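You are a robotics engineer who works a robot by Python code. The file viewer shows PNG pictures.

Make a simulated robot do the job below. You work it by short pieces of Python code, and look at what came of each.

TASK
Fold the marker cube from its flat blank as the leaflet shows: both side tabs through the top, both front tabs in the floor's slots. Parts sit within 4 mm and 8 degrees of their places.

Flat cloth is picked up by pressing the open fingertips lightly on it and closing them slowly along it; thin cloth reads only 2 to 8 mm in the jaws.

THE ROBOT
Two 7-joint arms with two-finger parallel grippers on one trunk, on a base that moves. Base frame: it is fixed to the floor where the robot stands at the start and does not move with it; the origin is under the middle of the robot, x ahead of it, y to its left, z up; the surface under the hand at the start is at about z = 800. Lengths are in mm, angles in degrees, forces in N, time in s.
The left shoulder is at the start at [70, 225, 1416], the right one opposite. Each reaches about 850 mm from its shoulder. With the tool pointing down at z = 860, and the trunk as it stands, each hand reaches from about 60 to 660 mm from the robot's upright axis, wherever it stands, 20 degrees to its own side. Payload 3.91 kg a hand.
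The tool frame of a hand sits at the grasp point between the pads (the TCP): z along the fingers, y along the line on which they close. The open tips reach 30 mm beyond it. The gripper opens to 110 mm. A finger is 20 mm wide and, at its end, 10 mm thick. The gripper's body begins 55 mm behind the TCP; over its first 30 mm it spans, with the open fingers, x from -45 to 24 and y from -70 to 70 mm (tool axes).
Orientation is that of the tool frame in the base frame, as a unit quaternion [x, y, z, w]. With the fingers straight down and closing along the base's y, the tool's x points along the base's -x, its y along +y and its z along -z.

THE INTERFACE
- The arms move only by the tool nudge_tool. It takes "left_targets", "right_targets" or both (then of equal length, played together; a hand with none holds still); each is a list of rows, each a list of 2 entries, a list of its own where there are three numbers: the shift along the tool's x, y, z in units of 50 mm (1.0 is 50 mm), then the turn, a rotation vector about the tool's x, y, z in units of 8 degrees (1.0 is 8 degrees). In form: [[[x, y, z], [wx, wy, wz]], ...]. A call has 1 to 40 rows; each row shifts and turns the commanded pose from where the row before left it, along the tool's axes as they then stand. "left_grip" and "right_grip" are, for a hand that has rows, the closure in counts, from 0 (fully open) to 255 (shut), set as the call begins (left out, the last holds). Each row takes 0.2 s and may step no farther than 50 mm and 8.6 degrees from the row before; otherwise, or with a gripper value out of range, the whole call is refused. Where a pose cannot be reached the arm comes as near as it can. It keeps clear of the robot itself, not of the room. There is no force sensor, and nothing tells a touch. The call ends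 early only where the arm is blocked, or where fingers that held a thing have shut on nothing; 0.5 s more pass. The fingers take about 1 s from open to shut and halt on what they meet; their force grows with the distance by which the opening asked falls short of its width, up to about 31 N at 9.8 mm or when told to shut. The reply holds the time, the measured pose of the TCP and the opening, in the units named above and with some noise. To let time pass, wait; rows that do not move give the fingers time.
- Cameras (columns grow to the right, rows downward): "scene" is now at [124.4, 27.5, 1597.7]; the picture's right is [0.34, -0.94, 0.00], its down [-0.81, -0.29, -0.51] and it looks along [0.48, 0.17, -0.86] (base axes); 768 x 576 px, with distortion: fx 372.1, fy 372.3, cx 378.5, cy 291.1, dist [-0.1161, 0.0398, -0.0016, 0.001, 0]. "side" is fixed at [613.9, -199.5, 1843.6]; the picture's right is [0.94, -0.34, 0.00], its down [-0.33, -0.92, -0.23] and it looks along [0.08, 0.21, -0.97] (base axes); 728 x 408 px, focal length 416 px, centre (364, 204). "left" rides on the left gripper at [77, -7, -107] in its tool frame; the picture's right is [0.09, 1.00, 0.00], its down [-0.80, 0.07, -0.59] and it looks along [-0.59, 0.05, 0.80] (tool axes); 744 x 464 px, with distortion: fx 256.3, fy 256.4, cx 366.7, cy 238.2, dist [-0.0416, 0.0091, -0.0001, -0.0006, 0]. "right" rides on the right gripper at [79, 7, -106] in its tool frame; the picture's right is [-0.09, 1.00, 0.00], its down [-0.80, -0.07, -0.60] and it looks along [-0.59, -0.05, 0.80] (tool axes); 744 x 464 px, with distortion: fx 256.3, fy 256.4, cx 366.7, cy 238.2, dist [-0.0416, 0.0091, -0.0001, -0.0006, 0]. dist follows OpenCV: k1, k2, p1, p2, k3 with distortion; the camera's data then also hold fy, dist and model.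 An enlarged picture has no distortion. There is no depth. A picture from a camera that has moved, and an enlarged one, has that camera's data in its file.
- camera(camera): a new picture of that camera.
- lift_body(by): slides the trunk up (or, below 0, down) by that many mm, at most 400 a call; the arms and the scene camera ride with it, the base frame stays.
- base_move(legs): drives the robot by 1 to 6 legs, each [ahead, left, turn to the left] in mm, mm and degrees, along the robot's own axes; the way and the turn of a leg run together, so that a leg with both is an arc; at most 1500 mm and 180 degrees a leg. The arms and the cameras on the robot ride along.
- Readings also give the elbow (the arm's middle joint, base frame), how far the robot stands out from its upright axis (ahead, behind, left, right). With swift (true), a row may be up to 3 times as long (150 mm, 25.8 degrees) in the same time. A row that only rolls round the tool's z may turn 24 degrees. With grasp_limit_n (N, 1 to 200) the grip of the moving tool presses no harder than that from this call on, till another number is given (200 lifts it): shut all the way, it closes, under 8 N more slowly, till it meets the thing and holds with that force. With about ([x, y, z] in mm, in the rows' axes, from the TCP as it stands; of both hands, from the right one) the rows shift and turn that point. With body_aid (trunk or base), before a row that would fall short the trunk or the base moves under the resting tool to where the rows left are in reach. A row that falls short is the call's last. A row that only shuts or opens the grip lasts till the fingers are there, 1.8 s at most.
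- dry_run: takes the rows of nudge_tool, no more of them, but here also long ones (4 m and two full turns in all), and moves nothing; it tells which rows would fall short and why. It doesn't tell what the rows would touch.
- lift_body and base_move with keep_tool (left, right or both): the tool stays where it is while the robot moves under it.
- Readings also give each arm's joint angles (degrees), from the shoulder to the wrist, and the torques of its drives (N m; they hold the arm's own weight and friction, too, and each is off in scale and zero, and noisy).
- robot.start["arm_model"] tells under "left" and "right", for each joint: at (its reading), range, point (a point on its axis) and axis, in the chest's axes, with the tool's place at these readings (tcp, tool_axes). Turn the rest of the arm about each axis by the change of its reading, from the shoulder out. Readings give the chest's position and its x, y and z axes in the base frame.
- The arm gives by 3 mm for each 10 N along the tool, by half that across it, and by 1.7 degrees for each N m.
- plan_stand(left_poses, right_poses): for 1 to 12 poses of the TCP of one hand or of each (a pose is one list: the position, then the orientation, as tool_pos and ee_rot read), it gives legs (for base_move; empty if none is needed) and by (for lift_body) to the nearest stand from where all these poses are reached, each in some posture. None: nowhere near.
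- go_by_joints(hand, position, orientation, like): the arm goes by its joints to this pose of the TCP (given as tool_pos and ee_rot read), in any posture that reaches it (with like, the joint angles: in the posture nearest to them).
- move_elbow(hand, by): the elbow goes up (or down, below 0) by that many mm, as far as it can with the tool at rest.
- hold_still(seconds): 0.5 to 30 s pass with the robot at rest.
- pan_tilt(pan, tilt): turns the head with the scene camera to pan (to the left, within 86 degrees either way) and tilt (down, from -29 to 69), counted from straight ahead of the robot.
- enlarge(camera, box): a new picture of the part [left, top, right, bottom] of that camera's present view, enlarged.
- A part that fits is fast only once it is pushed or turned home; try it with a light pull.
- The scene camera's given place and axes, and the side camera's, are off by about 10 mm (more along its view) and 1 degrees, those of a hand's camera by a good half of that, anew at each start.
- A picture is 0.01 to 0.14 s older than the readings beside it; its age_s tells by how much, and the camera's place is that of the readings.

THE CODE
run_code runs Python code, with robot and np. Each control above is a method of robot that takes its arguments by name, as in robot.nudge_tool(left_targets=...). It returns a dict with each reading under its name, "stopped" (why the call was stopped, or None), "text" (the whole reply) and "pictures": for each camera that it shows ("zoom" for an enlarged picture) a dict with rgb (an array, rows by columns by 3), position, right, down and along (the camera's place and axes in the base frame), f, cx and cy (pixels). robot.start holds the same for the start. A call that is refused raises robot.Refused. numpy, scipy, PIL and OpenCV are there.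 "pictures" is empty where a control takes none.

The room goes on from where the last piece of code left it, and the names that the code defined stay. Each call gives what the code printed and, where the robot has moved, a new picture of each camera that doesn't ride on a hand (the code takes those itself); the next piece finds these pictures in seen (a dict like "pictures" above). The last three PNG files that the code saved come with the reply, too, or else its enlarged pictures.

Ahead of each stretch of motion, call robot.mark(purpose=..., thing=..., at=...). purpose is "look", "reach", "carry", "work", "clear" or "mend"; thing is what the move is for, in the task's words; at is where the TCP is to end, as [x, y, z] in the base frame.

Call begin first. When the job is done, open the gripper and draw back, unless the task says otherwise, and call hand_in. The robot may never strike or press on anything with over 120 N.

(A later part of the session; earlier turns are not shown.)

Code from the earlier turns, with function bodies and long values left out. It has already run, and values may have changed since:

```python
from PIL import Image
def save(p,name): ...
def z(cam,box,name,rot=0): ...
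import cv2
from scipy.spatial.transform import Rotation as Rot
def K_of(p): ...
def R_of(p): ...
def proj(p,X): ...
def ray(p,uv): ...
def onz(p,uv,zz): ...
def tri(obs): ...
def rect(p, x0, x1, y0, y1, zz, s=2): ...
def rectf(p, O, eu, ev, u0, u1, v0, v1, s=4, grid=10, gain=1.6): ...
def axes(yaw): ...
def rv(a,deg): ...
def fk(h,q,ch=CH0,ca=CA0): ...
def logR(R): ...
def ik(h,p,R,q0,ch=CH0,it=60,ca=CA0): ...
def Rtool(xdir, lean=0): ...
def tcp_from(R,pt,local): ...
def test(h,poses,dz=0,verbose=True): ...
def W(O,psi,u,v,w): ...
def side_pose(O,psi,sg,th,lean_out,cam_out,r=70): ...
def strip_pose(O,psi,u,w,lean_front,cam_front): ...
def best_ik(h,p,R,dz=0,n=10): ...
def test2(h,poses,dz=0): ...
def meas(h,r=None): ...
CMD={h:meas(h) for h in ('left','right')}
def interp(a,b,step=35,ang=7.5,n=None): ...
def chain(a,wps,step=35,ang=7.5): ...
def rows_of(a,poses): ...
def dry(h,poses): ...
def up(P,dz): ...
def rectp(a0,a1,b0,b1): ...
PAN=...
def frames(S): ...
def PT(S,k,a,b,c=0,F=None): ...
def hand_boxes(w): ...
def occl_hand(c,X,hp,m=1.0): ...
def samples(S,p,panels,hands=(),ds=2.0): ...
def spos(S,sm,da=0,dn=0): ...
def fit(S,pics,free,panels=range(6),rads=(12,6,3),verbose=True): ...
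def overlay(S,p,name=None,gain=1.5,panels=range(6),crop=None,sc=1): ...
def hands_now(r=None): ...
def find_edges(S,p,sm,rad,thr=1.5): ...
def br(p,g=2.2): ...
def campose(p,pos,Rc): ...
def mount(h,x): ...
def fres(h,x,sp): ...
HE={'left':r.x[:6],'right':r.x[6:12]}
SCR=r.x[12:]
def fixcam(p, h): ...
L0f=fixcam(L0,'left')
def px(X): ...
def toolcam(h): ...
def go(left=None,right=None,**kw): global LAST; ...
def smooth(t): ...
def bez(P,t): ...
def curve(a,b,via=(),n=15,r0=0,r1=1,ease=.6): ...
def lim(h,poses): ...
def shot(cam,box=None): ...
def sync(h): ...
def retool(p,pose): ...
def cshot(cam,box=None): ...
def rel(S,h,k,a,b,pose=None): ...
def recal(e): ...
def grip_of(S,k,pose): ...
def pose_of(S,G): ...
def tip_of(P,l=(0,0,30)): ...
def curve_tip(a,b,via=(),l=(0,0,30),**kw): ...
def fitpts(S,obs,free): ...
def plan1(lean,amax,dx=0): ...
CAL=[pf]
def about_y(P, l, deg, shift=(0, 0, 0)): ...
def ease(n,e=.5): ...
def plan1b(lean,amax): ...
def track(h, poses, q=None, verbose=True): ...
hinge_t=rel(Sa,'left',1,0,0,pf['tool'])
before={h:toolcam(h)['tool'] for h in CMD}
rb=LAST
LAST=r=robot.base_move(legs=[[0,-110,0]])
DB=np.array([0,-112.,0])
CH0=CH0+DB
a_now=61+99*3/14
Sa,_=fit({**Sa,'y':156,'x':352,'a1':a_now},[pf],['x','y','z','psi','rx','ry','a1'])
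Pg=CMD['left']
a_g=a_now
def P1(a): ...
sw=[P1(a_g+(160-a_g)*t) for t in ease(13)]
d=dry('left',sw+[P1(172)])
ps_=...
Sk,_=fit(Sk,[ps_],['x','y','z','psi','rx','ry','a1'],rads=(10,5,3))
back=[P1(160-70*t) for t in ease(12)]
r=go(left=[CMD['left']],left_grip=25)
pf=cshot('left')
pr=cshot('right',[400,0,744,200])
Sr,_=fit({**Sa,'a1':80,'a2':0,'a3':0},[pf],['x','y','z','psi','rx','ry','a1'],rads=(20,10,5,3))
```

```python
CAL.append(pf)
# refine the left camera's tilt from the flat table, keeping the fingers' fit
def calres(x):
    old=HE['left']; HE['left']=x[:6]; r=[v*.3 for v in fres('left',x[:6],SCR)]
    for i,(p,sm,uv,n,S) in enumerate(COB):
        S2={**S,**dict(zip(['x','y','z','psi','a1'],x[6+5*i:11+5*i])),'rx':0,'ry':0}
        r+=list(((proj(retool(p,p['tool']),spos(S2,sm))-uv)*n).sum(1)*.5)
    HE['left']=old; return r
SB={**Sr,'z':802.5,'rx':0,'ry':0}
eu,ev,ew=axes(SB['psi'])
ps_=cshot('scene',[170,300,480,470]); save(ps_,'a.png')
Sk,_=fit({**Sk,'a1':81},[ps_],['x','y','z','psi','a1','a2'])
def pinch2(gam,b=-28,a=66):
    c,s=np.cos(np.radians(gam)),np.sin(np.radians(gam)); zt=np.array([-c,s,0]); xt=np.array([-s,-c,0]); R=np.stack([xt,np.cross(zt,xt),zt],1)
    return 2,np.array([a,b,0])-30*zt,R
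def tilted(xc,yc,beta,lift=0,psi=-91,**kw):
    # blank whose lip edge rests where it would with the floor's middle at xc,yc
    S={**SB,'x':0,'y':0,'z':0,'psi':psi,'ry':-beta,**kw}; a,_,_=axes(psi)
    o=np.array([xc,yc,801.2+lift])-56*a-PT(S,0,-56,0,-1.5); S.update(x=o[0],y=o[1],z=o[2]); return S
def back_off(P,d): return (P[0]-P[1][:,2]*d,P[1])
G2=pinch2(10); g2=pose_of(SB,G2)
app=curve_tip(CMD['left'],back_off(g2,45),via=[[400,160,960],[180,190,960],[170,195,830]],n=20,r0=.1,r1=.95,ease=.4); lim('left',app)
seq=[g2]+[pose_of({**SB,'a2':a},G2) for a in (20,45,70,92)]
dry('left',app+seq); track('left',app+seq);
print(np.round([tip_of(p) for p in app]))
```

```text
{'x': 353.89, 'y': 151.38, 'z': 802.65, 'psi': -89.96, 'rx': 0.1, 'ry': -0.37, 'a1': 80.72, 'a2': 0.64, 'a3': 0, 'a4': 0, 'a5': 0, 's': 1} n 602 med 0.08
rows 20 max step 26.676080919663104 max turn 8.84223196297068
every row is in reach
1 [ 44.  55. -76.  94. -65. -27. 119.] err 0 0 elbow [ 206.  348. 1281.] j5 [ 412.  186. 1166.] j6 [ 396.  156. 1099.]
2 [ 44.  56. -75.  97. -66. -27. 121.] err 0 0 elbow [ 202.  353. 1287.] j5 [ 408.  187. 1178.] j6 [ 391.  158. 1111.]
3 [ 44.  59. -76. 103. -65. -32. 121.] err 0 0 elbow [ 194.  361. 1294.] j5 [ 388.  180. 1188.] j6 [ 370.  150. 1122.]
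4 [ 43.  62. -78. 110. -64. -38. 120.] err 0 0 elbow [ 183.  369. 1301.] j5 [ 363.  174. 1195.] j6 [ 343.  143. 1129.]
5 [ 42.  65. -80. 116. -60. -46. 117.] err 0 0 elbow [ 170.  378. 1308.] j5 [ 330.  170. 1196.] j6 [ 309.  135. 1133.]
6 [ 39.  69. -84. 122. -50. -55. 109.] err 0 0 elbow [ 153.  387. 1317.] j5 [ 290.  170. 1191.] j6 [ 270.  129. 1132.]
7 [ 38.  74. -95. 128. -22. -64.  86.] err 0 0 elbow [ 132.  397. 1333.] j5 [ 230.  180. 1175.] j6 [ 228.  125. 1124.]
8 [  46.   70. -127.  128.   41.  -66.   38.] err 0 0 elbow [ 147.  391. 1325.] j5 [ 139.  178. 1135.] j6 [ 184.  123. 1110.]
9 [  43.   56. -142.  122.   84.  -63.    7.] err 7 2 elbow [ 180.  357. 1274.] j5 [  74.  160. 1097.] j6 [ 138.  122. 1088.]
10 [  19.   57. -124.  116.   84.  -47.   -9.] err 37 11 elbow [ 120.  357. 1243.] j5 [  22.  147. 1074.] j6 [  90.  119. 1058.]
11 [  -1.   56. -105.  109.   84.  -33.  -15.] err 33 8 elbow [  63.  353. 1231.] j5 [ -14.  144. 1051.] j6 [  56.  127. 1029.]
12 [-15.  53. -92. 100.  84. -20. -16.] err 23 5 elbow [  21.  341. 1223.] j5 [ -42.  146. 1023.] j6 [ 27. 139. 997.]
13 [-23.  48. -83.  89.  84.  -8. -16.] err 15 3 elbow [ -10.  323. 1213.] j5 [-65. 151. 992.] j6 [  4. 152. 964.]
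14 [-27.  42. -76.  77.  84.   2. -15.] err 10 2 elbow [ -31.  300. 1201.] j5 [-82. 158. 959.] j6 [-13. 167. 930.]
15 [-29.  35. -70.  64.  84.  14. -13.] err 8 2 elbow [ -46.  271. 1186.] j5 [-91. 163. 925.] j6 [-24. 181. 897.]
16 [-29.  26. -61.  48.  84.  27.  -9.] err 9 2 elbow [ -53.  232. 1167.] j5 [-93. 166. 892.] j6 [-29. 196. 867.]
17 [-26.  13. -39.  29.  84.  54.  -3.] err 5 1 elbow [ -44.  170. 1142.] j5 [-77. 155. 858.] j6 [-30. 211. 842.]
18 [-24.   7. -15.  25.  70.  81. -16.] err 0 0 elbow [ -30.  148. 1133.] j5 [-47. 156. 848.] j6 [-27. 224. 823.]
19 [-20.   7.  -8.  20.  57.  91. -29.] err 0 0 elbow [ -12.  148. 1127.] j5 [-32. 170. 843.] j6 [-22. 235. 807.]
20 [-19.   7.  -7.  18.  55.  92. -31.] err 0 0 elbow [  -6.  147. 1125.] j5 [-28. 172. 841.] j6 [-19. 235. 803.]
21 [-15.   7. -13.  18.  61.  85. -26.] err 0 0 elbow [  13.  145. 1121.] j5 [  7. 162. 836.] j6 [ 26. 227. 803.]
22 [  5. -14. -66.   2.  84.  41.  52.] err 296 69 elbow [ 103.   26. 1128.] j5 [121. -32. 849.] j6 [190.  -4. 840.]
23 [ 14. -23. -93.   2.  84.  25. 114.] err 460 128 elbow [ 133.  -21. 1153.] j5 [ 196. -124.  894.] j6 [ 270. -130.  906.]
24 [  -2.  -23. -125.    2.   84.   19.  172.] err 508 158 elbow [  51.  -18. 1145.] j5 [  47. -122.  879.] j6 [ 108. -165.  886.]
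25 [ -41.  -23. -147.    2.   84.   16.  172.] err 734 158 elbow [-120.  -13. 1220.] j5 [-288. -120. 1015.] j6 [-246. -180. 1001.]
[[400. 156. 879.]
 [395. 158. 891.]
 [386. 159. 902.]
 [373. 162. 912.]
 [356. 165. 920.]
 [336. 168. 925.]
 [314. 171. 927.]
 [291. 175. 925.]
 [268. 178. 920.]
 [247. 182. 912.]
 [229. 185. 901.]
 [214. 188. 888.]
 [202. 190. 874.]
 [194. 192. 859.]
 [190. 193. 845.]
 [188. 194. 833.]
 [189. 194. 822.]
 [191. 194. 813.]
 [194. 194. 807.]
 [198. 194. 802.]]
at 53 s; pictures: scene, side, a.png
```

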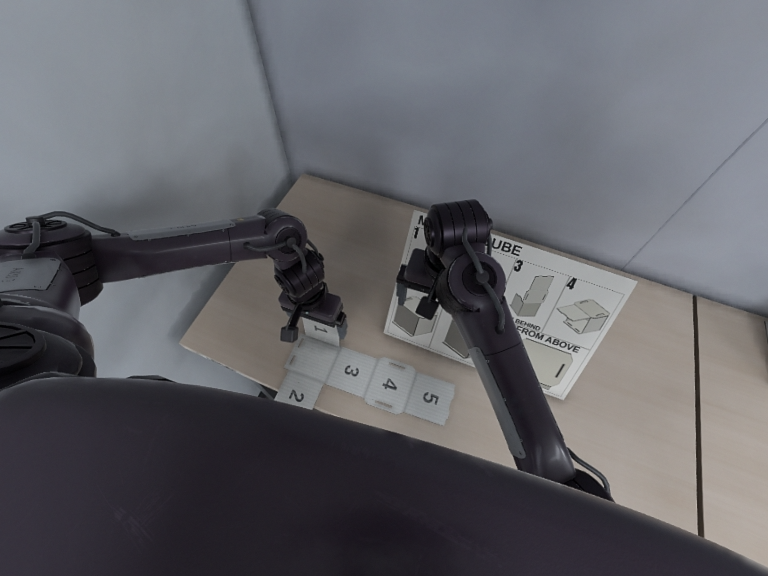

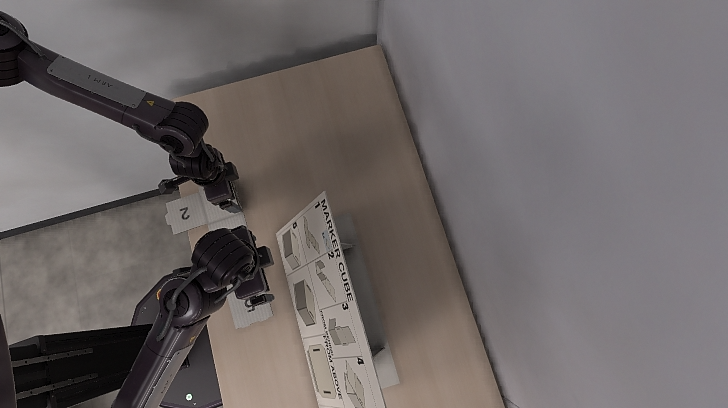

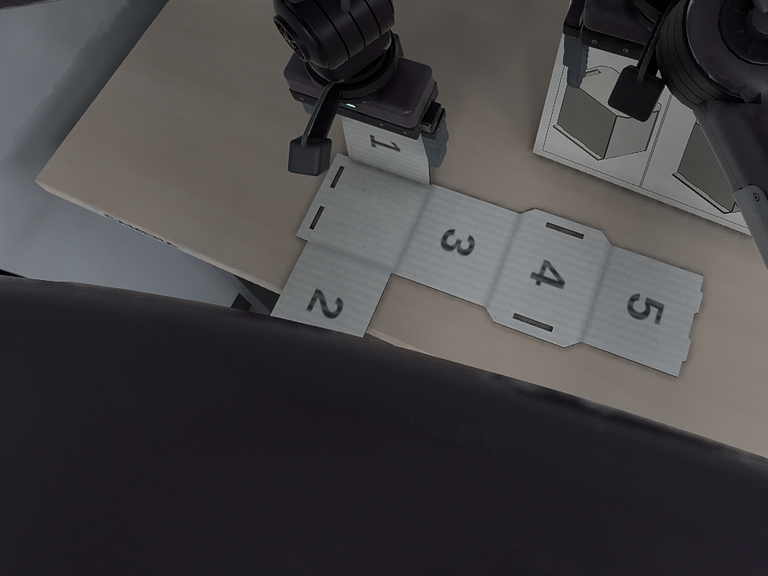

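```python
for uv in [(37,181),(283,290),(370,330),(440,358)]: print(onz(ps_,uv,801.2))
def hb(h,w):
    m=mount(h,HE[h])[0]
    B={'body':((-24,24),(-72,72),(-115,-55)),'block':((-47,-20),(-20,20),(-105,-60)),'neck':((-40,40),(-40,40),(-150,-115)),'wrist':((-55,55),(-55,55),(-240,-150)),
       'cam':((m[0]-16,m[0]+28),(m[1]-20,m[1]+20),(m[2]-28,m[2]+12)),'brk':((20,m[0]),(m[1]-14,m[1]+14),(-140,-112))}
    for sg in (1,-1):
        B['tip%+d'%sg]=((-10,10),tuple(sorted((sg*w/2,sg*(w/2+10)))),(5,30)); B['fin%+d'%sg]=((-10.5,10.5),tuple(sorted((sg*w/2,sg*(w/2+17)))),(-55,7))
    return B
def cloud(S,ds=3):
    F=frames(S); out={}
    for k in range(6):
        P=np.array(PAN[k][0],float); pts=[]
        for A,B in zip(P,np.roll(P,-1,0)): pts+=list(np.linspace(A,B,max(2,int(np.linalg.norm(B-A)/ds))))
        g=np.stack(np.meshgrid(np.arange(P[:,0].min()+5,P[:,0].max()-10,8),np.arange(-40,41,8)),-1).reshape(-1,2)
        q=np.vstack([pts,g]); L=np.vstack([np.c_[q,np.full(len(q),c)] for c in(-1.5,1.5)]); out['p%d'%k]=F[k][0]+L@F[k][1].T
    return out
ss,ts_=np.meshgrid(np.linspace(0,1,40),np.linspace(0,1,25))
LEAFC=np.array([462,28,812])+ss.reshape(-1,1)*np.array([-25,-420,0])+ts_.reshape(-1,1)*np.array([152,-8,240])
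def edge_x(y): return 253+(y-150)*0.062
def clear(h,P,w,S=None,skip=(),n=3,C=None):
    C=dict(C or (cloud(S) if S else {})); C['leaf']=LEAFC; res=[]
    for nm,bx in hb(h,w).items():
        lo=np.array([b[0] for b in bx]);hi=np.array([b[1] for b in bx])
        for k,X in C.items():
            if (nm[:3],k) in skip or (nm,k) in skip: continue
            L=(X-P[0])@P[1]; d=np.maximum(lo-L,L-hi); sd=np.linalg.norm(np.maximum(d,0),axis=1)+np.minimum(d.max(1),0); res.append((round(float(sd.min()),1),nm,k))
        V=np.stack(np.meshgrid(*[np.linspace(a,b,5) for a,b in bx]),-1).reshape(-1,3)@P[1].T+P[0]
        res.append((round(float(np.maximum(V[:,2]-801.2,edge_x(V[:,1])-V[:,0]).min()),1),nm,'table'))
    return sorted(res)[:n]
print(clear('left',g2,40,SB))
for i,P in enumerate(app): print(i,clear('left',P,100 if i<6 else 40,SB))
def gripB(rel_=45,prot=10,ra=70.5):
    c,s=np.cos(np.radians(rel_)),np.sin(np.radians(rel_)); zt=np.array([-c,0,s]); xt=np.array([s,0,c]); R=np.stack([xt,np.cross(zt,xt),zt],1)
    return 3,np.array([ra,0,1.5+prot])-R@[10,0,30],R
GB=gripB(); XC,YC=340,-80
Stl=tilted(XC,YC,55,lift=0,a2=92,a3=-8,a4=-4,a5=-1)
print('left tilt',clear('left',pose_of(Stl,G2),3,Stl,skip=[('tip','p2'),('fin','p2')]))
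print('B',pose_of(Stl,GB),clear('right',pose_of(Stl,GB),110,Stl,n=6))
S90={**tilted(XC,YC,0),'a1':90,'a2':90,'a3':90}
print('B90',clear('right',pose_of(S90,GB),93,S90,n=12))
dry('left',[app[7],app[13],app[-1]]+seq+[pose_of(tilted(XC,YC,b,a2=92),G2) for b in (20,55,0)])
R1=(np.array([335,-300,950.]),pose_of(Stl,GB)[1])
rp=curve(CMD['right'],R1,via=[[390,-200,1040]],n=22,ease=.4); lim('right',rp)
dry('right',rp+[pose_of(Stl,GB),pose_of({**S90,'a3':72},GB),pose_of(S90,GB)])
for P in rp[::2]: print(clear('right',P,110,SB,n=2))
```

```text
[273.63 470.41 801.2 ]
[259.99 195.43 801.2 ]
[254.42 105.81 801.2 ]
[253.37  37.97 801.2 ]
[(12.1, 'tip-1', 'table'), (18.5, 'fin+1', 'p2'), (18.5, 'fin-1', 'p2')]
0 [(6.8, 'tip-1', 'p1'), (7.2, 'tip+1', 'p1'), (14.1, 'fin-1', 'p1')]
1 [(7.7, 'tip-1', 'p1'), (9.8, 'tip+1', 'p1'), (25.4, 'fin-1', 'p1')]
2 [(20.2, 'tip-1', 'p1'), (21.3, 'tip+1', 'p1'), (38.5, 'fin-1', 'p1')]
3 [(37.5, 'tip-1', 'p1'), (37.6, 'tip+1', 'p1'), (54.4, 'fin-1', 'p1')]
4 [(55.4, 'tip+1', 'p1'), (57.6, 'tip-1', 'p1'), (73.2, 'fin-1', 'p1')]
5 [(74.3, 'tip+1', 'p1'), (79.9, 'tip-1', 'p1'), (93.8, 'fin+1', 'p1')]
6 [(92.8, 'tip+1', 'p1'), (97.3, 'tip-1', 'p1'), (109.4, 'fin+1', 'p1')]
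7 [(105.2, 'tip-1', 'p2'), (107.9, 'tip-1', 'table'), (110.6, 'tip-1', 'p0')]
8 [(97.0, 'tip-1', 'p2'), (99.7, 'tip-1', 'table'), (110.9, 'fin-1', 'p2')]
9 [(85.7, 'tip-1', 'p2'), (88.5, 'tip-1', 'table'), (97.2, 'fin-1', 'p2')]
10 [(72.2, 'tip-1', 'p2'), (74.9, 'tip-1', 'table'), (83.0, 'fin-1', 'p2')]
11 [(59.0, 'tip-1', 'p2'), (59.7, 'tip-1', 'table'), (71.6, 'fin-1', 'p2')]
12 [(48.3, 'tip-1', 'p2'), (56.8, 'tip-1', 'table'), (63.1, 'fin-1', 'p2')]
13 [(38.4, 'tip-1', 'p2'), (56.3, 'fin-1', 'p2'), (63.9, 'tip-1', 'table')]
14 [(31.1, 'tip-1', 'p2'), (52.4, 'fin-1', 'p2'), (62.5, 'tip+1', 'table')]
15 [(28.4, 'tip-1', 'p2'), (50.8, 'fin-1', 'p2'), (54.6, 'tip+1', 'p2')]
16 [(27.1, 'tip-1', 'p2'), (46.3, 'tip+1', 'p2'), (49.1, 'fin-1', 'p2')]
17 [(26.4, 'tip-1', 'p2'), (38.5, 'tip+1', 'p2'), (47.6, 'fin-1', 'p2')]
18 [(27.0, 'tip-1', 'p2'), (32.3, 'tip+1', 'p2'), (46.8, 'fin-1', 'p2')]
19 [(27.5, 'tip+1', 'p2'), (27.5, 'tip-1', 'p2'), (45.4, 'fin+1', 'p2')]
left tilt [(14.7, 'cam', 'table'), (45.1, 'brk', 'table'), (52.3, 'tip+1', 'table')]
B (array([ 338.77, -150.69,  935.25]), array([[ 0.  ,  1.  ,  0.02],
       [ 0.03, -0.02,  1.  ],
       [ 1.  ,  0.  , -0.03]])) [(3.8, 'cam', 'p5'), (8.5, 'tip+1', 'p3'), (8.5, 'tip-1', 'p3'), (8.6, 'fin+1', 'p4'), (8.6, 'fin-1', 'p4'), (8.9, 'tip+1', 'p4')]
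B90 [(-0.0, 'tip+1', 'p1'), (-0.0, 'tip+1', 'p3'), (-0.0, 'tip-1', 'p2'), (0.0, 'tip-1', 'p3'), (2.9, 'fin+1', 'p3'), (2.9, 'fin-1', 'p3'), (4.1, 'fin+1', 'p4'), (4.1, 'fin-1', 'p4'), (4.6, 'tip+1', 'p4'), (4.6, 'tip-1', 'p4'), (6.5, 'fin+1', 'p1'), (6.5, 'fin-1', 'p2')]
every row is in reach
rows 22 max step 14.721777798223501 max turn 6.502665263815106
right hand would fall short: row 2, 3, 4, 5, 6, 7, 8, 9, 10, 11, 12, 13, 14, 15, 16, 17, 18, 19, 20, 21, 22, 23, 24, 25 (row 2: the arm would meet the robot's body; short by 10.0 mm and 4.0 degrees; another posture of the arm reaches the last pose; with body_aid the robot looks for a place from which the rows are in reach)
[(111.6, 'tip-1', 'leaf'), (116.0, 'tip+1', 'leaf')]
[(120.5, 'tip+1', 'leaf'), (120.8, 'tip-1', 'leaf')]
[(122.2, 'block', 'leaf'), (124.3, 'tip+1', 'leaf')]
[(118.9, 'block', 'leaf'), (126.6, 'tip+1', 'leaf')]
[(115.6, 'wrist', 'leaf'), (115.7, 'block', 'leaf')]
[(99.1, 'wrist', 'leaf'), (113.6, 'block', 'leaf')]
[(88.8, 'wrist', 'leaf'), (108.0, 'body', 'leaf')]
[(81.4, 'wrist', 'leaf'), (99.1, 'body', 'leaf')]
[(81.2, 'wrist', 'leaf'), (93.0, 'body', 'leaf')]
[(89.7, 'wrist', 'leaf'), (89.9, 'body', 'leaf')]
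[(89.4, 'body', 'leaf'), (98.3, 'fin+1', 'leaf')]
at 53 s; pictures: scene, side
```

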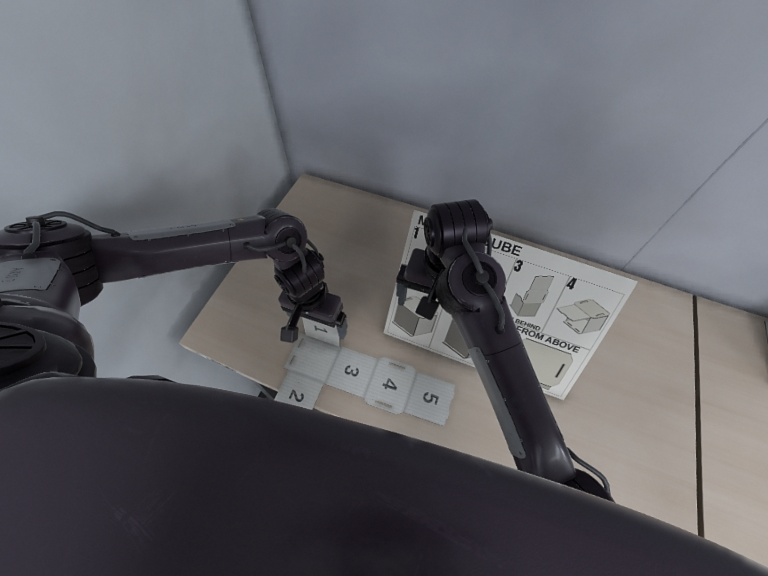

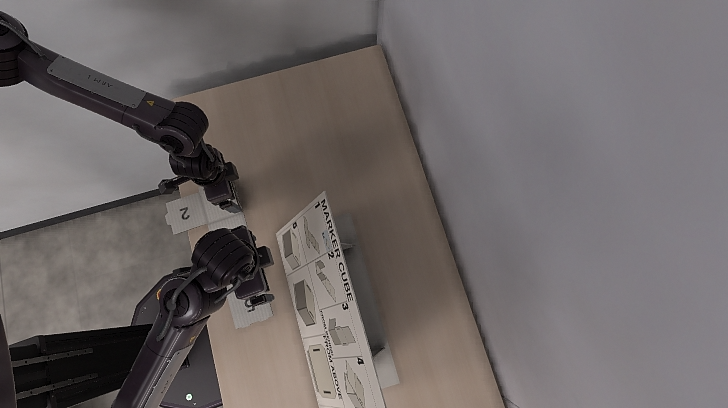

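```python
def edge_x(y): return 257+(y-150)*0.052
G2=pinch2(8,b=-28,a=70); g2=pose_of(SB,G2)
app=curve_tip(CMD['left'],back_off(g2,22),via=[[400,160,950],[190,190,950],[185,195,830]],n=22,r0=.1,r1=.95,ease=.4); lim('left',app)
print([clear('left',P,100,SB,n=1)[0] for P in app]); print(clear('left',g2,20,SB))
d=dry('left',app+[g2]+[pose_of({**SB,'a2':a},G2) for a in (20,45,70,92)])
if 'every' in d['text'] and min(clear('left',P,100,SB,n=1)[0][0] for P in app)>5:
    robot.mark(purpose='reach',thing="side 2, where it overhangs the table's edge",at=g2[0].tolist())
    r=go(left=app); pf=cshot('left'); save(pf,'a.png'); pd=cshot('side',[120,150,280,250]); save(pd,'b.png')
```

```text
rows 22 max step 22.911718704306693 max turn 7.961800634459654
[(6.9, 'tip-1', 'p1'), (6.7, 'tip-1', 'p1'), (14.1, 'tip-1', 'p1'), (27.5, 'tip+1', 'p1'), (42.2, 'tip+1', 'p1'), (58.0, 'tip+1', 'p1'), (74.5, 'tip+1', 'p1'), (91.2, 'tip-1', 'p2'), (83.6, 'tip-1', 'p2'), (73.4, 'tip-1', 'p2'), (61.2, 'tip-1', 'p2'), (47.1, 'tip-1', 'p2'), (33.1, 'tip-1', 'p2'), (23.3, 'tip-1', 'p2'), (16.7, 'tip-1', 'p2'), (15.2, 'tip-1', 'p2'), (17.8, 'tip-1', 'p2'), (25.1, 'tip-1', 'p2'), (33.0, 'tip-1', 'p2'), (40.1, 'tip-1', 'p2'), (45.2, 'tip-1', 'p2'), (41.9, 'tip-1', 'table')]
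[(8.5, 'tip+1', 'p2'), (8.5, 'tip-1', 'p2'), (9.2, 'fin+1', 'p2')]
every row is in reach
t 59.6 stopped None
left cmd [186.46 193.97 802.5 ] read-cmd [ 0.14 -0.27 -0.4 ] cam-cmd [-1.16 -1.84  0.43] rot [-0.47  0.02 -0.13] w 99.9
   q [-17.9, 5.8, -8.9, 19.7, 57.5, 87.9, -29.4] tq [-4.21, 1.94, -0.86, 0.77, 0.99, 0.39, -0.04] elbow [-4.0, 142.2, 1124.9] chest [2.7, -109.9, 1414.5]
at 60 s; pictures: scene, side, a.png, b.png
```

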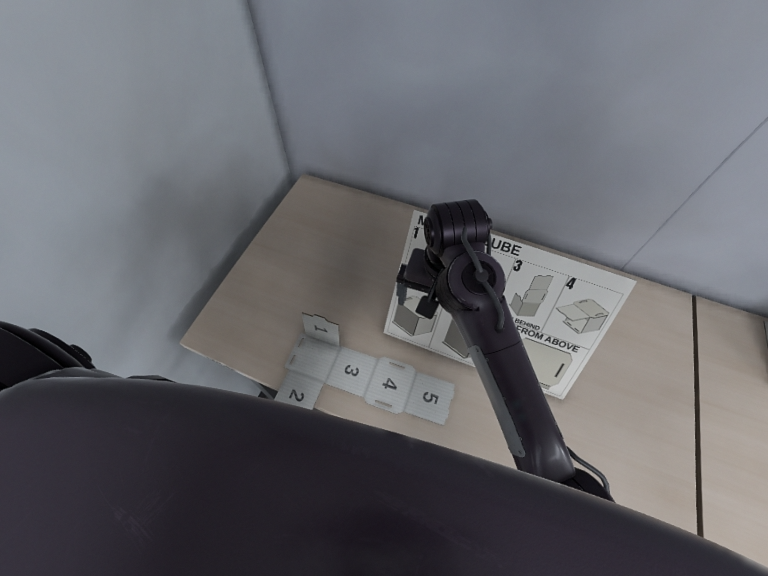

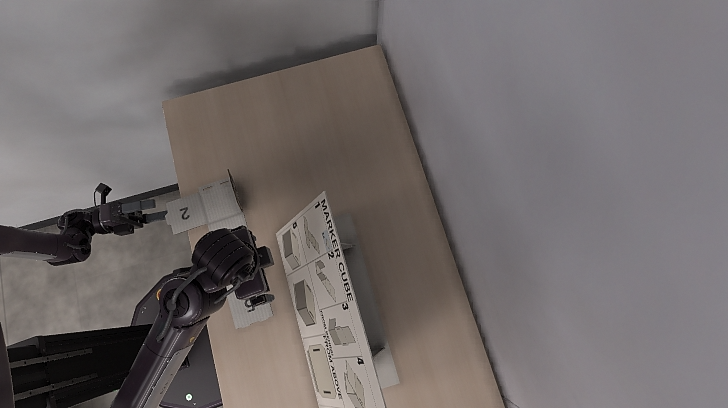

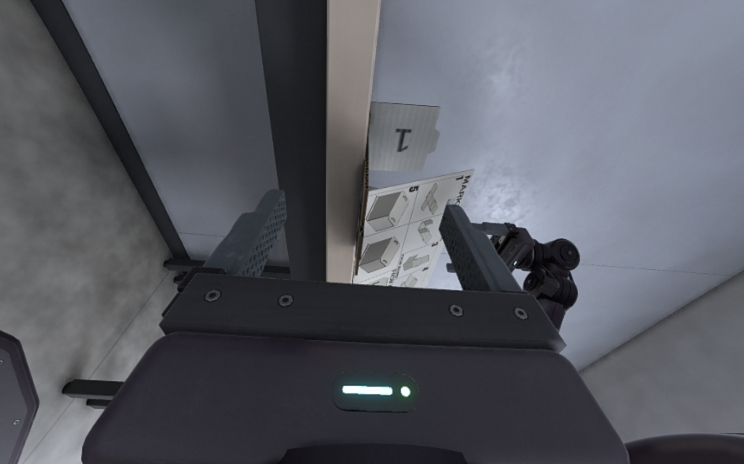

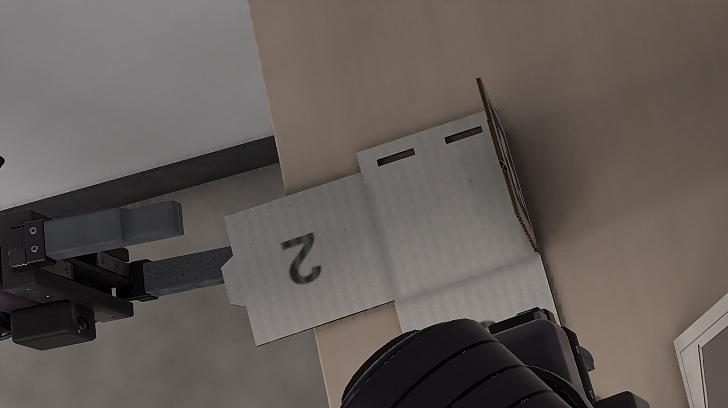

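```python
pz=cshot('left',[300,130,440,290])
def draw(p,segs,name,gain=1.5):
    im=np.clip(np.asarray(p['rgb'])*gain,0,255).astype(np.uint8).copy()
    for X in segs:
        for u in proj(p,X)-.5: cv2.circle(im,(int(round(u[0]*16)),int(round(u[1]*16))),16,(255,0,0),-1,cv2.LINE_AA,4)
    Image.fromarray(im).save(name)
draw(pz,[[PT(SB,2,88.2,b,c) for b in np.arange(-43,44,6)] for c in(-1.5,1.5)]+[[PT(SB,2,a,-43,c) for a in np.arange(0,89,8)] for c in(-1.5,1.5)],'a.png')
Sq,_=fit({**SB,'y':159,'x':348,'z':811},[pd],['x','y','z','psi'],panels=[0,2],rads=(20,10,5,3))
for uv in [(286,194),(314,329)]:
    X=onz(pd,uv,Sq['z']); o,R=frames(Sq)[2]; print('table edge in flap frame',R.T@(X-o))
```

```text
{'x': 353.38, 'y': 155.6, 'z': 809.68, 'psi': -90.5, 'rx': 0, 'ry': 0, 'a1': 80.95, 'a2': 0, 'a3': 0, 'a4': 0, 'a5': 0, 's': 1} n 167 med 0.08
table edge in flap frame [ 48.5  -45.21   0.  ]
table edge in flap frame [52.54 44.17  0.  ]
at 60 s; pictures: a.png
```

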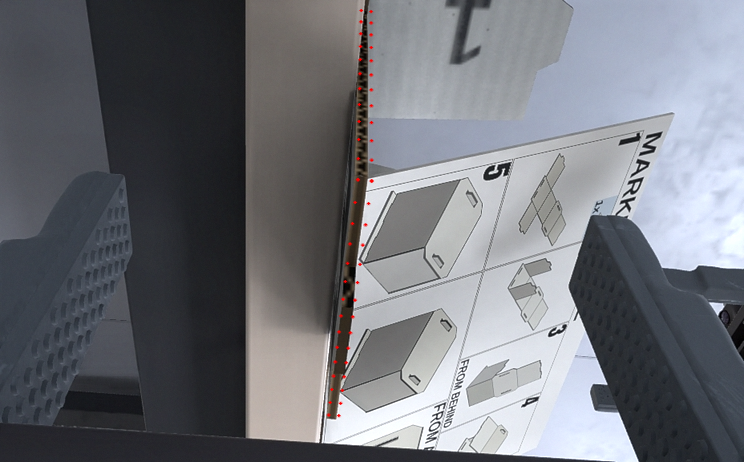

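```python
G2=pinch2(8,b=-28,a=65); SB['z']=802.1; g2=pose_of(SB,G2)
r=go(left=curve(CMD['left'],g2,n=4),left_grip=200)
r=go(left=[CMD['left']],left_grip=255,grasp_limit_n=25)
pd=cshot('side',[120,150,280,250]); save(pd,'b.png'); pf=cshot('left'); save(pf,'a.png')
Sq,_=fit(Sq,[pd],['x','y','z','psi'],panels=[0,2],rads=(10,5,3))
def zx(zd,xh):
    zd=np.array(zd,float);zd/=np.linalg.norm(zd); x=np.array(xh,float); x-=zd*(x@zd); x/=np.linalg.norm(x); return np.stack([x,np.cross(zd,x),zd],1)
from scipy.spatial.transform import RotationSpline
from scipy.interpolate import CubicSpline
def spline(keys,n,e=.4,tk=None):
    tk=np.linspace(0,1,len(keys)) if tk is None else tk
    cp=CubicSpline(tk,np.array([k[0] for k in keys]),bc_type='natural'); cr=RotationSpline(tk,Rot.from_matrix(np.array([k[1] for k in keys])))
    return [(cp(t),cr(t).as_matrix()) for t in ease(n,e)]
for zd,xh in (([.5,.5,-.7],[-1,1,0]),([.4,.6,-.7],[-1,.3,0]),([.3,.7,-.6],[-.5,1,0])):
    rp=spline([CMD['right'],(np.array([420,-160,1010.]),zx(zd,xh)),R1],24); lim('right',rp)
    dry('right',rp+[pose_of(Stl,GB),pose_of({**S90,'a3':72},GB),pose_of(S90,GB)]); print(min(clear('right',P,110,SB,n=1)[0] for P in rp))
```

```text
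t 60.9 stopped None
left cmd [213.21 190.61 802.1 ] read-cmd [ 0.79 -0.61  1.2 ] cam-cmd [ 1.7  -0.99  2.81] rot [-0.35  0.09 -0.07] w 60.1
   q [-15.7, 6.2, -13.3, 19.8, 61.1, 83.3, -26.6] tq [-3.32, 1.39, -0.92, 1.21, 1.06, 0.36, -0.05] elbow [6.4, 140.8, 1121.9] chest [3.0, -109.7, 1414.5]
t 62.6 stopped None
left cmd [213.21 190.61 802.1 ] read-cmd [ 0.59 -0.81  1.6 ] cam-cmd [ 1.29 -1.25  2.27] rot [-0.1   0.24 -0.08] w 1.9
   q [-15.9, 6.3, -13.9, 20.0, 62.1, 82.7, -26.1] tq [-3.26, 2.09, -0.51, 1.16, 1.13, 0.35, -0.07] elbow [7.6, 139.2, 1123.4] chest [3.0, -109.7, 1414.5]
{'x': 353.4, 'y': 155.36, 'z': 810.19, 'psi': -90.65, 'rx': 0, 'ry': 0, 'a1': 80.95, 'a2': 0, 'a3': 0, 'a4': 0, 'a5': 0, 's': 1} n 149 med 0.1
rows 24 max step 16.31199955980892 max turn 8.811668238330297
every row is in reach
(89.4, 'body', 'leaf')
rows 24 max step 16.31199955980892 max turn 9.928393308491842
right hand would fall short: row 7, 8, 9, 10, 11, 12, 13, 14, 15, 16, 17, 18, 19, 20, 21, 22, 23, 24, 25, 26, 27 (row 7: the arm would meet the robot's body; short by 10.0 mm and 6.0 degrees; another posture of the arm reaches the last pose; with body_aid the robot looks for a place from which the rows are in reach)
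(85.7, 'tip-1', 'leaf')
rows 24 max step 16.311999559808925 max turn 6.941999811291244
right hand would fall short: row 4, 5, 6, 7, 8, 9, 10, 11, 12, 13, 14, 15, 16, 17, 18, 19, 20, 21, 22, 23, 24, 25, 26, 27 (row 4: the arm would meet the robot's body; short by 8.0 mm and 8.0 degrees; another posture of the arm reaches the last pose; with body_aid the robot looks for a place from which the rows are in reach)
(89.4, 'body', 'leaf')
at 63 s; pictures: scene, side, b.png, a.png
```

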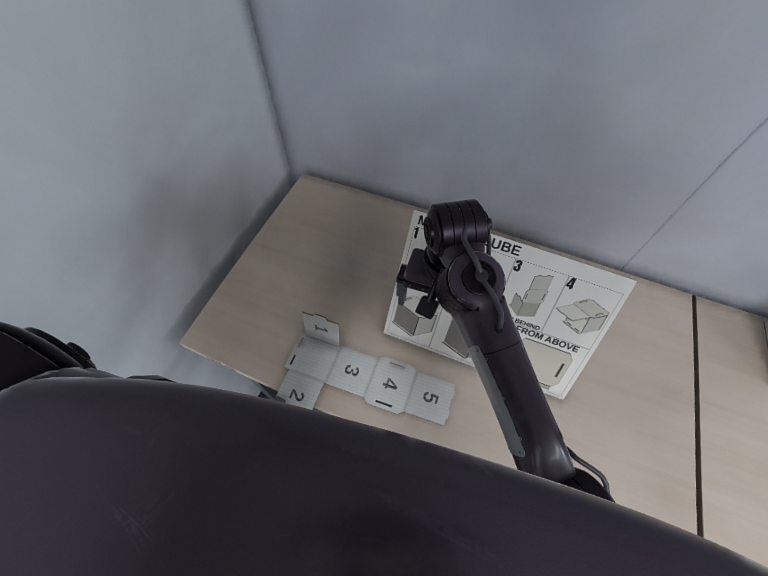

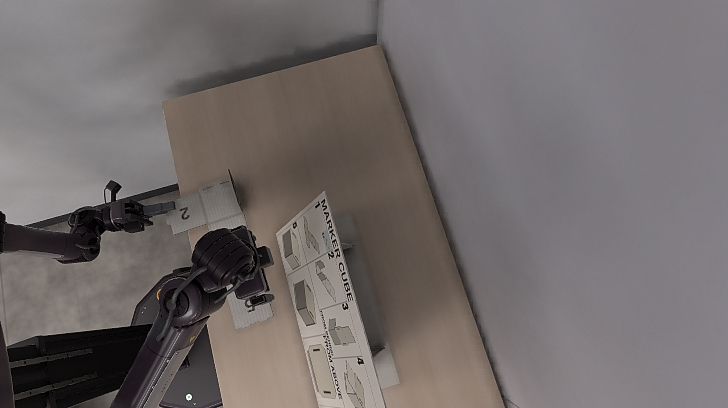

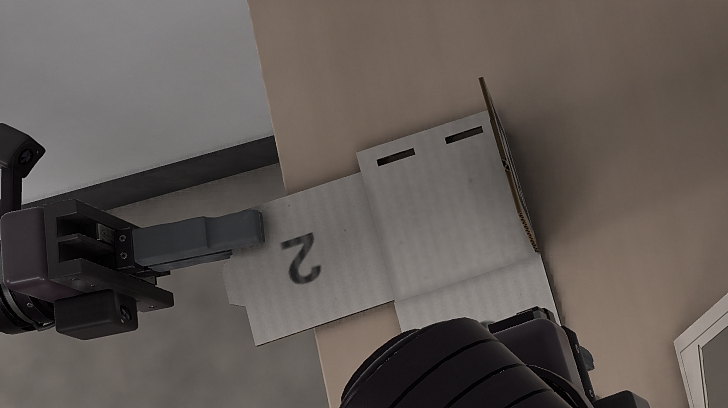

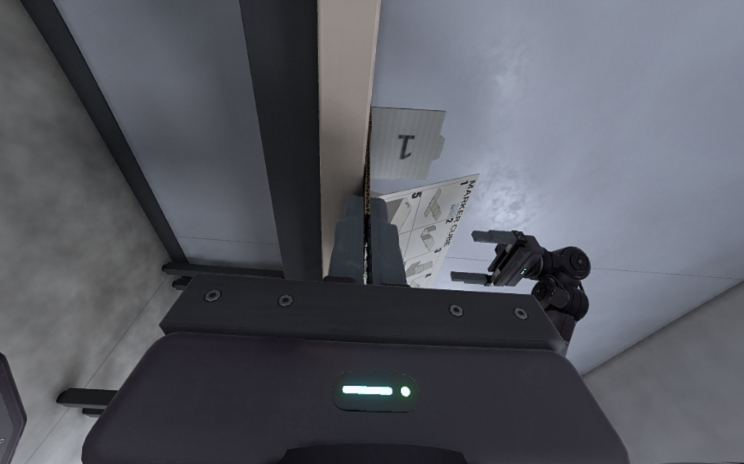

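```python
rp=spline([CMD['right'],(np.array([420,-160,1010.]),zx([.5,.5,-.7],[-1,1,0])),R1],26); lim('right',rp)
SL={**SB,'a2':92,'x':345,'y':120}
lp=[pose_of({**SB,'a2':92*t,'x':SB['x']+(345-SB['x'])*t,'y':SB['y']+(120-SB['y'])*t,'z':802.1+.7*t},G2) for t in ease(26)]; lim('left',lp)
d=robot.dry_run(left_targets=rows_of(CMD['left'],lp),right_targets=rows_of(CMD['right'],rp)); print(d['text'])
if 'every' in d['text']:
    robot.mark(purpose='work',thing='side 2, folded up',at=lp[-1][0].tolist())
    r=go(left=lp,right=rp)
    pf=cshot('left'); pr=cshot('right'); 
    Sa,_=fit({**SL,'z':802.5},[pf],['x','y','z','psi','rx','ry','a1','a2']); overlay(Sa,pf,'a.png')
    Sb,_=fit(Sa,[pr],['x','y','z','psi']); overlay(Sb,pr,'b.png')
```

```text
rows 26 max step 15.035982464039218 max turn 8.162971509318165
rows 26 max step 7.31186277847975 max turn 4.417842512517069
right hand would fall short: row 8 (row 8: the arm would meet the robot's body; short by 5.0 mm and 4.0 degrees; another posture of the arm reaches the last pose; with body_aid the robot looks for a place from which the rows are in reach)
at 63 s; pictures: scene, side
```

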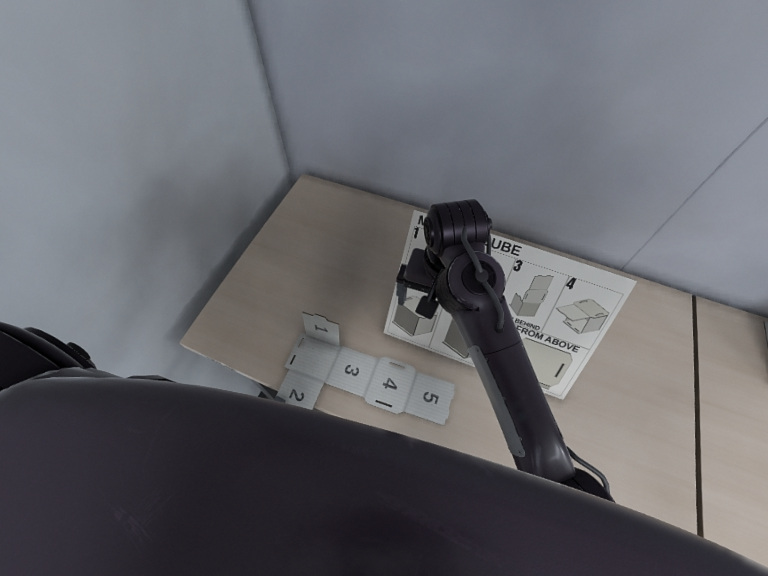

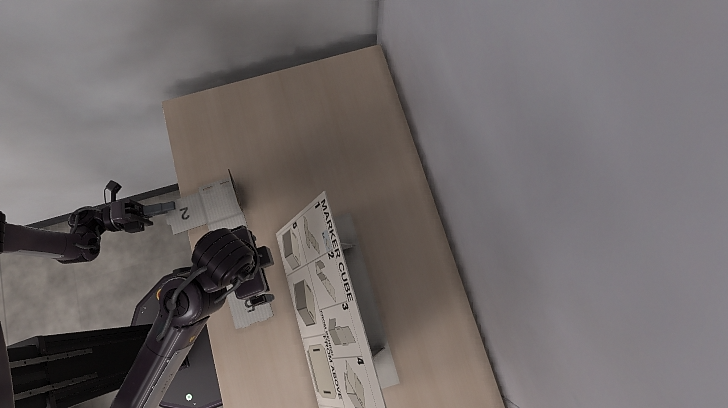

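```python
for mp,zd,xh in (([440,-200,1010.],[.55,.4,-.72],[-1,1,0]),([450,-170,1010.],[.5,.45,-.72],[-1,1,0]),([430,-220,1000.],[.5,.4,-.75],[-1,1.3,0])):
    rp=spline([CMD['right'],(np.array(mp),zx(zd,xh)),R1],28); lim('right',rp); c=min(clear('right',P,110,SB,n=1)[0] for P in rp); print(c)
    lp=[pose_of({**SB,'a2':92*t,'x':SB['x']+(345-SB['x'])*t,'y':SB['y']+(120-SB['y'])*t,'z':802.1+.7*t},G2) for t in ease(28)]
    d=robot.dry_run(left_targets=rows_of(CMD['left'],lp),right_targets=rows_of(CMD['right'],rp)); print(d['text'])
    if 'every' in d['text'] and c[0]>40 and max(np.linalg.norm(r[1]) for r in rows_of(CMD['right'],rp))*8<8.55:
        robot.mark(purpose='work',thing='side 2, folded up',at=lp[-1][0].tolist())
        r=go(left=lp,right=rp)
        pf=cshot('left'); pr=cshot('right'); 
        Sa,_=fit({**SL,'z':802.5},[pf],['x','y','z','psi','rx','ry','a1','a2']); overlay(Sa,pf,'a.png')
        Sb,_=fit(Sa,[pr],['x','y','z','psi']); overlay(Sb,pr,'b.png'); break
```

```text
rows 28 max step 12.560734075093386 max turn 7.995691796376969
(79.7, 'tip+1', 'leaf')
right hand would fall short: row 10 (row 10: the arm would meet the robot's body; short by 10.0 mm and 5.0 degrees; another posture of the arm reaches the last pose; with body_aid the robot looks for a place from which the rows are in reach)
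rows 28 max step 14.779561539349029 max turn 7.709575422803767
(73.6, 'tip+1', 'leaf')
right hand would fall short: row 9 (row 9: the arm would meet the robot's body; short by 7.0 mm and 4.0 degrees; another posture of the arm reaches the last pose; with body_aid the robot looks for a place from which the rows are in reach)
rows 28 max step 12.522699331319744 max turn 7.519551390995816
(76.4, 'tip+1', 'leaf')
right hand would fall short: row 9 (row 9: the arm would meet the robot's body; short by 5.0 mm and 2.0 degrees; another posture of the arm reaches the last pose; with body_aid the robot looks for a place from which the rows are in reach)
at 63 s; pictures: scene, side
```

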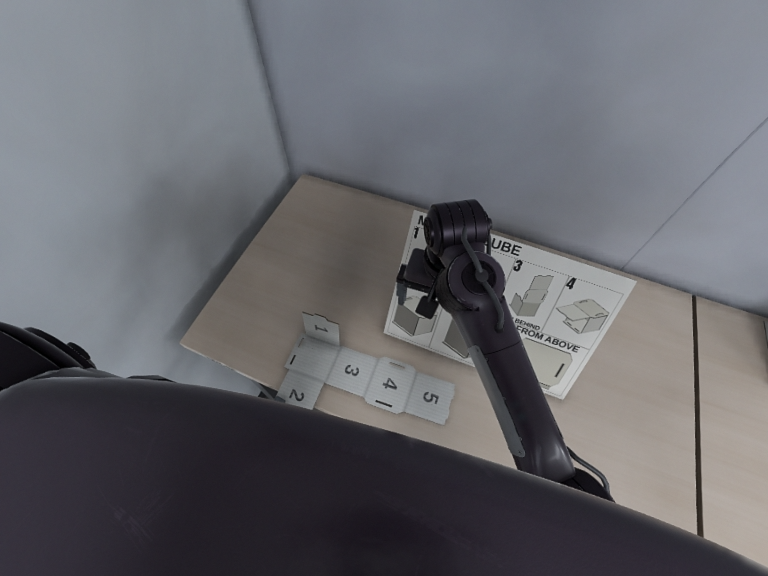

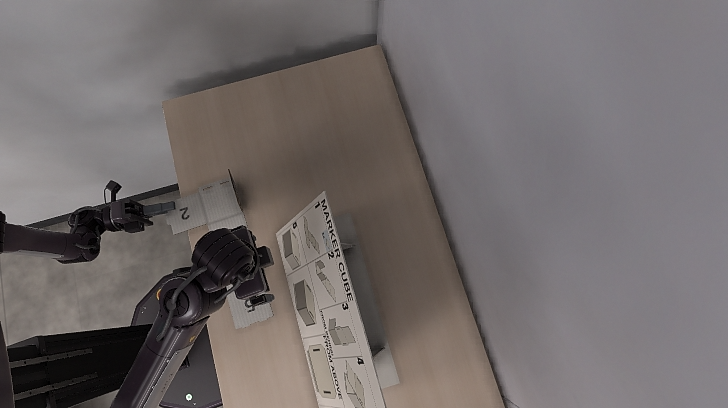

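```python
track('right',rp[:14]);
def drytxt(**kw): return robot.dry_run(**{h+'_targets':rows_of(CMD[h],p) for h,p in kw.items()})['text']
VAR=[]
for k1,k2 in ((([440,-130,1010.],[.35,.25,-.9],[-1,0,0]),([400,-220,980.],[.4,.7,-.55],[-.6,1,0])),
              (([440,-100,1000.],[.25,.3,-.92],[-1,0.1,0]),([400,-180,970.],[.3,.75,-.55],[-.5,1,0])),
              (([450,-180,1020.],[.35,.2,-.9],[-1,0,0]),([410,-270,990.],[.4,.65,-.6],[-.6,1,0]))):
    rp=spline([CMD['right']]+[(np.array(k[0]),zx(k[1],k[2])) for k in (k1,k2)]+[R1],28); lim('right',rp); print(min(clear('right',P,110,SB,n=1)[0] for P in rp))
    print(drytxt(left=lp,right=rp)); VAR.append(rp)
```

```text
1 [  14.   -8.  -37.   93.   11. -108.   29.] err 0 0 elbow [ 158. -284. 1132.] j5 [ 376. -115. 1206.] j6 [ 439.  -83. 1230.]
2 [  12.   -7.  -35.   95.   12. -106.   29.] err 0 0 elbow [ 148. -290. 1128.] j5 [ 370. -127. 1203.] j6 [ 435.  -98. 1228.]
3 [  10.   -6.  -34.   98.   13. -103.   30.] err 0 0 elbow [ 136. -295. 1124.] j5 [ 363. -139. 1200.] j6 [ 430. -114. 1225.]
4 [   7.   -5.  -32.  101.   14. -100.   30.] err 0 0 elbow [ 122. -300. 1121.] j5 [ 355. -152. 1197.] j6 [ 423. -131. 1221.]
5 [  4.  -4. -30. 104.  15. -97.  30.] err 0 0 elbow [ 106. -304. 1118.] j5 [ 345. -165. 1193.] j6 [ 414. -148. 1216.]
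6 [  0.  -4. -28. 107.  17. -93.  30.] err 0 0 elbow [  88. -305. 1116.] j5 [ 334. -178. 1188.] j6 [ 404. -166. 1210.]
7 [ -4.  -5. -26. 109.  17. -88.  29.] err 0 0 elbow [  68. -301. 1116.] j5 [ 322. -190. 1184.] j6 [ 394. -183. 1203.]
8 [ -8.  -7. -22. 111.  18. -83.  28.] err 0 0 elbow [  46. -291. 1118.] j5 [ 310. -200. 1179.] j6 [ 383. -200. 1195.]
9 [-13. -11. -18. 114.  17. -78.  26.] err 0 0 elbow [  24. -272. 1125.] j5 [ 298. -210. 1175.] j6 [ 372. -216. 1187.]
10 [-17. -17. -12. 115.  14. -74.  24.] err 0 0 elbow [   5. -242. 1137.] j5 [ 288. -220. 1170.] j6 [ 362. -232. 1178.]
11 [-20. -23.  -5. 116.   6. -70.  24.] err 7 1 elbow [  -7. -217. 1149.] j5 [ 278. -237. 1162.] j6 [ 351. -251. 1167.]
12 [-21. -23.   2. 117. -10. -68.  36.] err 22 4 elbow [ -13. -220. 1150.] j5 [ 268. -272. 1147.] j6 [ 343. -275. 1156.]
13 [-21. -23.   9. 117. -29. -66.  55.] err 19 4 elbow [  -9. -222. 1148.] j5 [ 264. -304. 1137.] j6 [ 337. -290. 1150.]
14 [-18. -23.  15. 115. -47. -64.  73.] err 7 1 elbow [   1. -224. 1144.] j5 [ 266. -330. 1128.] j6 [ 334. -301. 1144.]
rows 28 max step 14.015453687217153 max turn 8.742906205551911
(74.2, 'tip-1', 'leaf')
right hand would fall short: row 12 (row 12: the arm would meet the robot's body; short by 12.0 mm and 7.0 degrees; another posture of the arm reaches the last pose; with body_aid the robot looks for a place from which the rows are in reach)
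rows 28 max step 15.430080261019821 max turn 7.9840989137908185
(75.0, 'tip-1', 'leaf')
every row is in reach
rows 28 max step 13.975767470413935 max turn 9.015088468174671
(70.3, 'tip-1', 'leaf')
every row is in reach
at 63 s; pictures: scene, side
```

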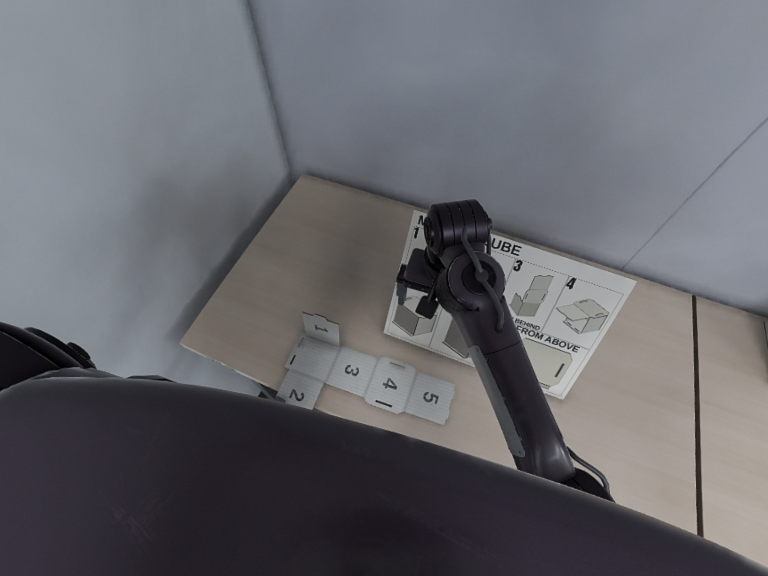

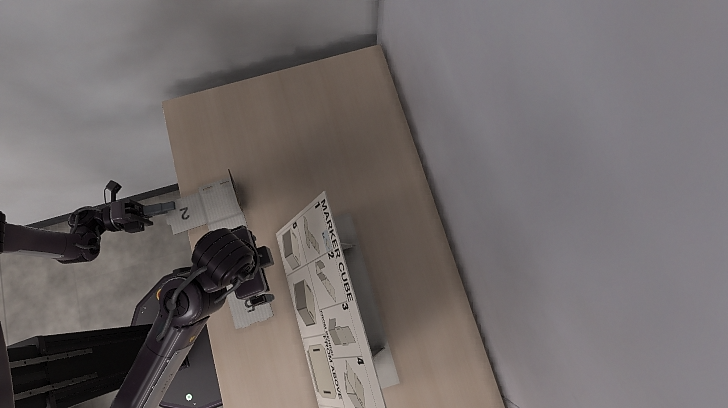

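```python
robot.mark(purpose='work',thing='side 2, folded up',at=lp[-1][0].tolist())
r=go(left=lp,right=VAR[1])
pf=cshot('left'); pr=cshot('right'); save(pf,'a.png'); save(pr,'b.png')
Sa,_=fit({**SL,'z':802.5},[pf],['x','y','z','psi','rx','ry','a1','a2']); overlay(Sa,pf,'a.png')
Sb,_=fit(Sa,[pr],['x','y','z','psi']); overlay(Sb,pr,'b.png');
```

```text
t 71.5 stopped None
left cmd [303.67 152.65 897.45] read-cmd [ 0.63 -0.85  0.25] cam-cmd [ 1.99 -0.9   0.49] rot [-0.23 -0.1   0.11] w 1.9
   q [16.3, 63.8, -55.8, 106.4, -58.3, -26.0, 22.0] tq [5.42, 7.55, 3.56, 2.88, -0.07, 0.02, -0.1] elbow [120.4, 375.7, 1276.9] chest [2.5, -112.5, 1414.3]
right cmd [ 335. -300.  950.] read-cmd [ 2.1 -4.   6.1] cam-cmd [ 1.81 -3.75  7.36] rot [-1.02  0.38  0.41] w 110.0
   q [13.5, 44.5, -42.1, 60.4, -79.0, 55.1, 153.3] tq [11.5, 7.87, 6.0, 2.19, -0.6, 0.62, -0.01] elbow [135.9, -535.8, 1204.8] chest [2.5, -112.5, 1414.3]
{'x': 345.59, 'y': 119.38, 'z': 801.1, 'psi': -90.52, 'rx': -0.24, 'ry': -0.82, 'a1': 77.58, 'a2': 91.61, 'a3': 0, 'a4': 0, 'a5': 0, 's': 1} n 284 med 0.1
{'x': 343.81, 'y': 124.52, 'z': 793.84, 'psi': -90.73, 'rx': -0.24, 'ry': -0.82, 'a1': 77.58, 'a2': 91.61, 'a3': 0, 'a4': 0, 'a5': 0, 's': 1} n 633 med 0.21
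at 72 s; pictures: scene, side, a.png, b.png
```

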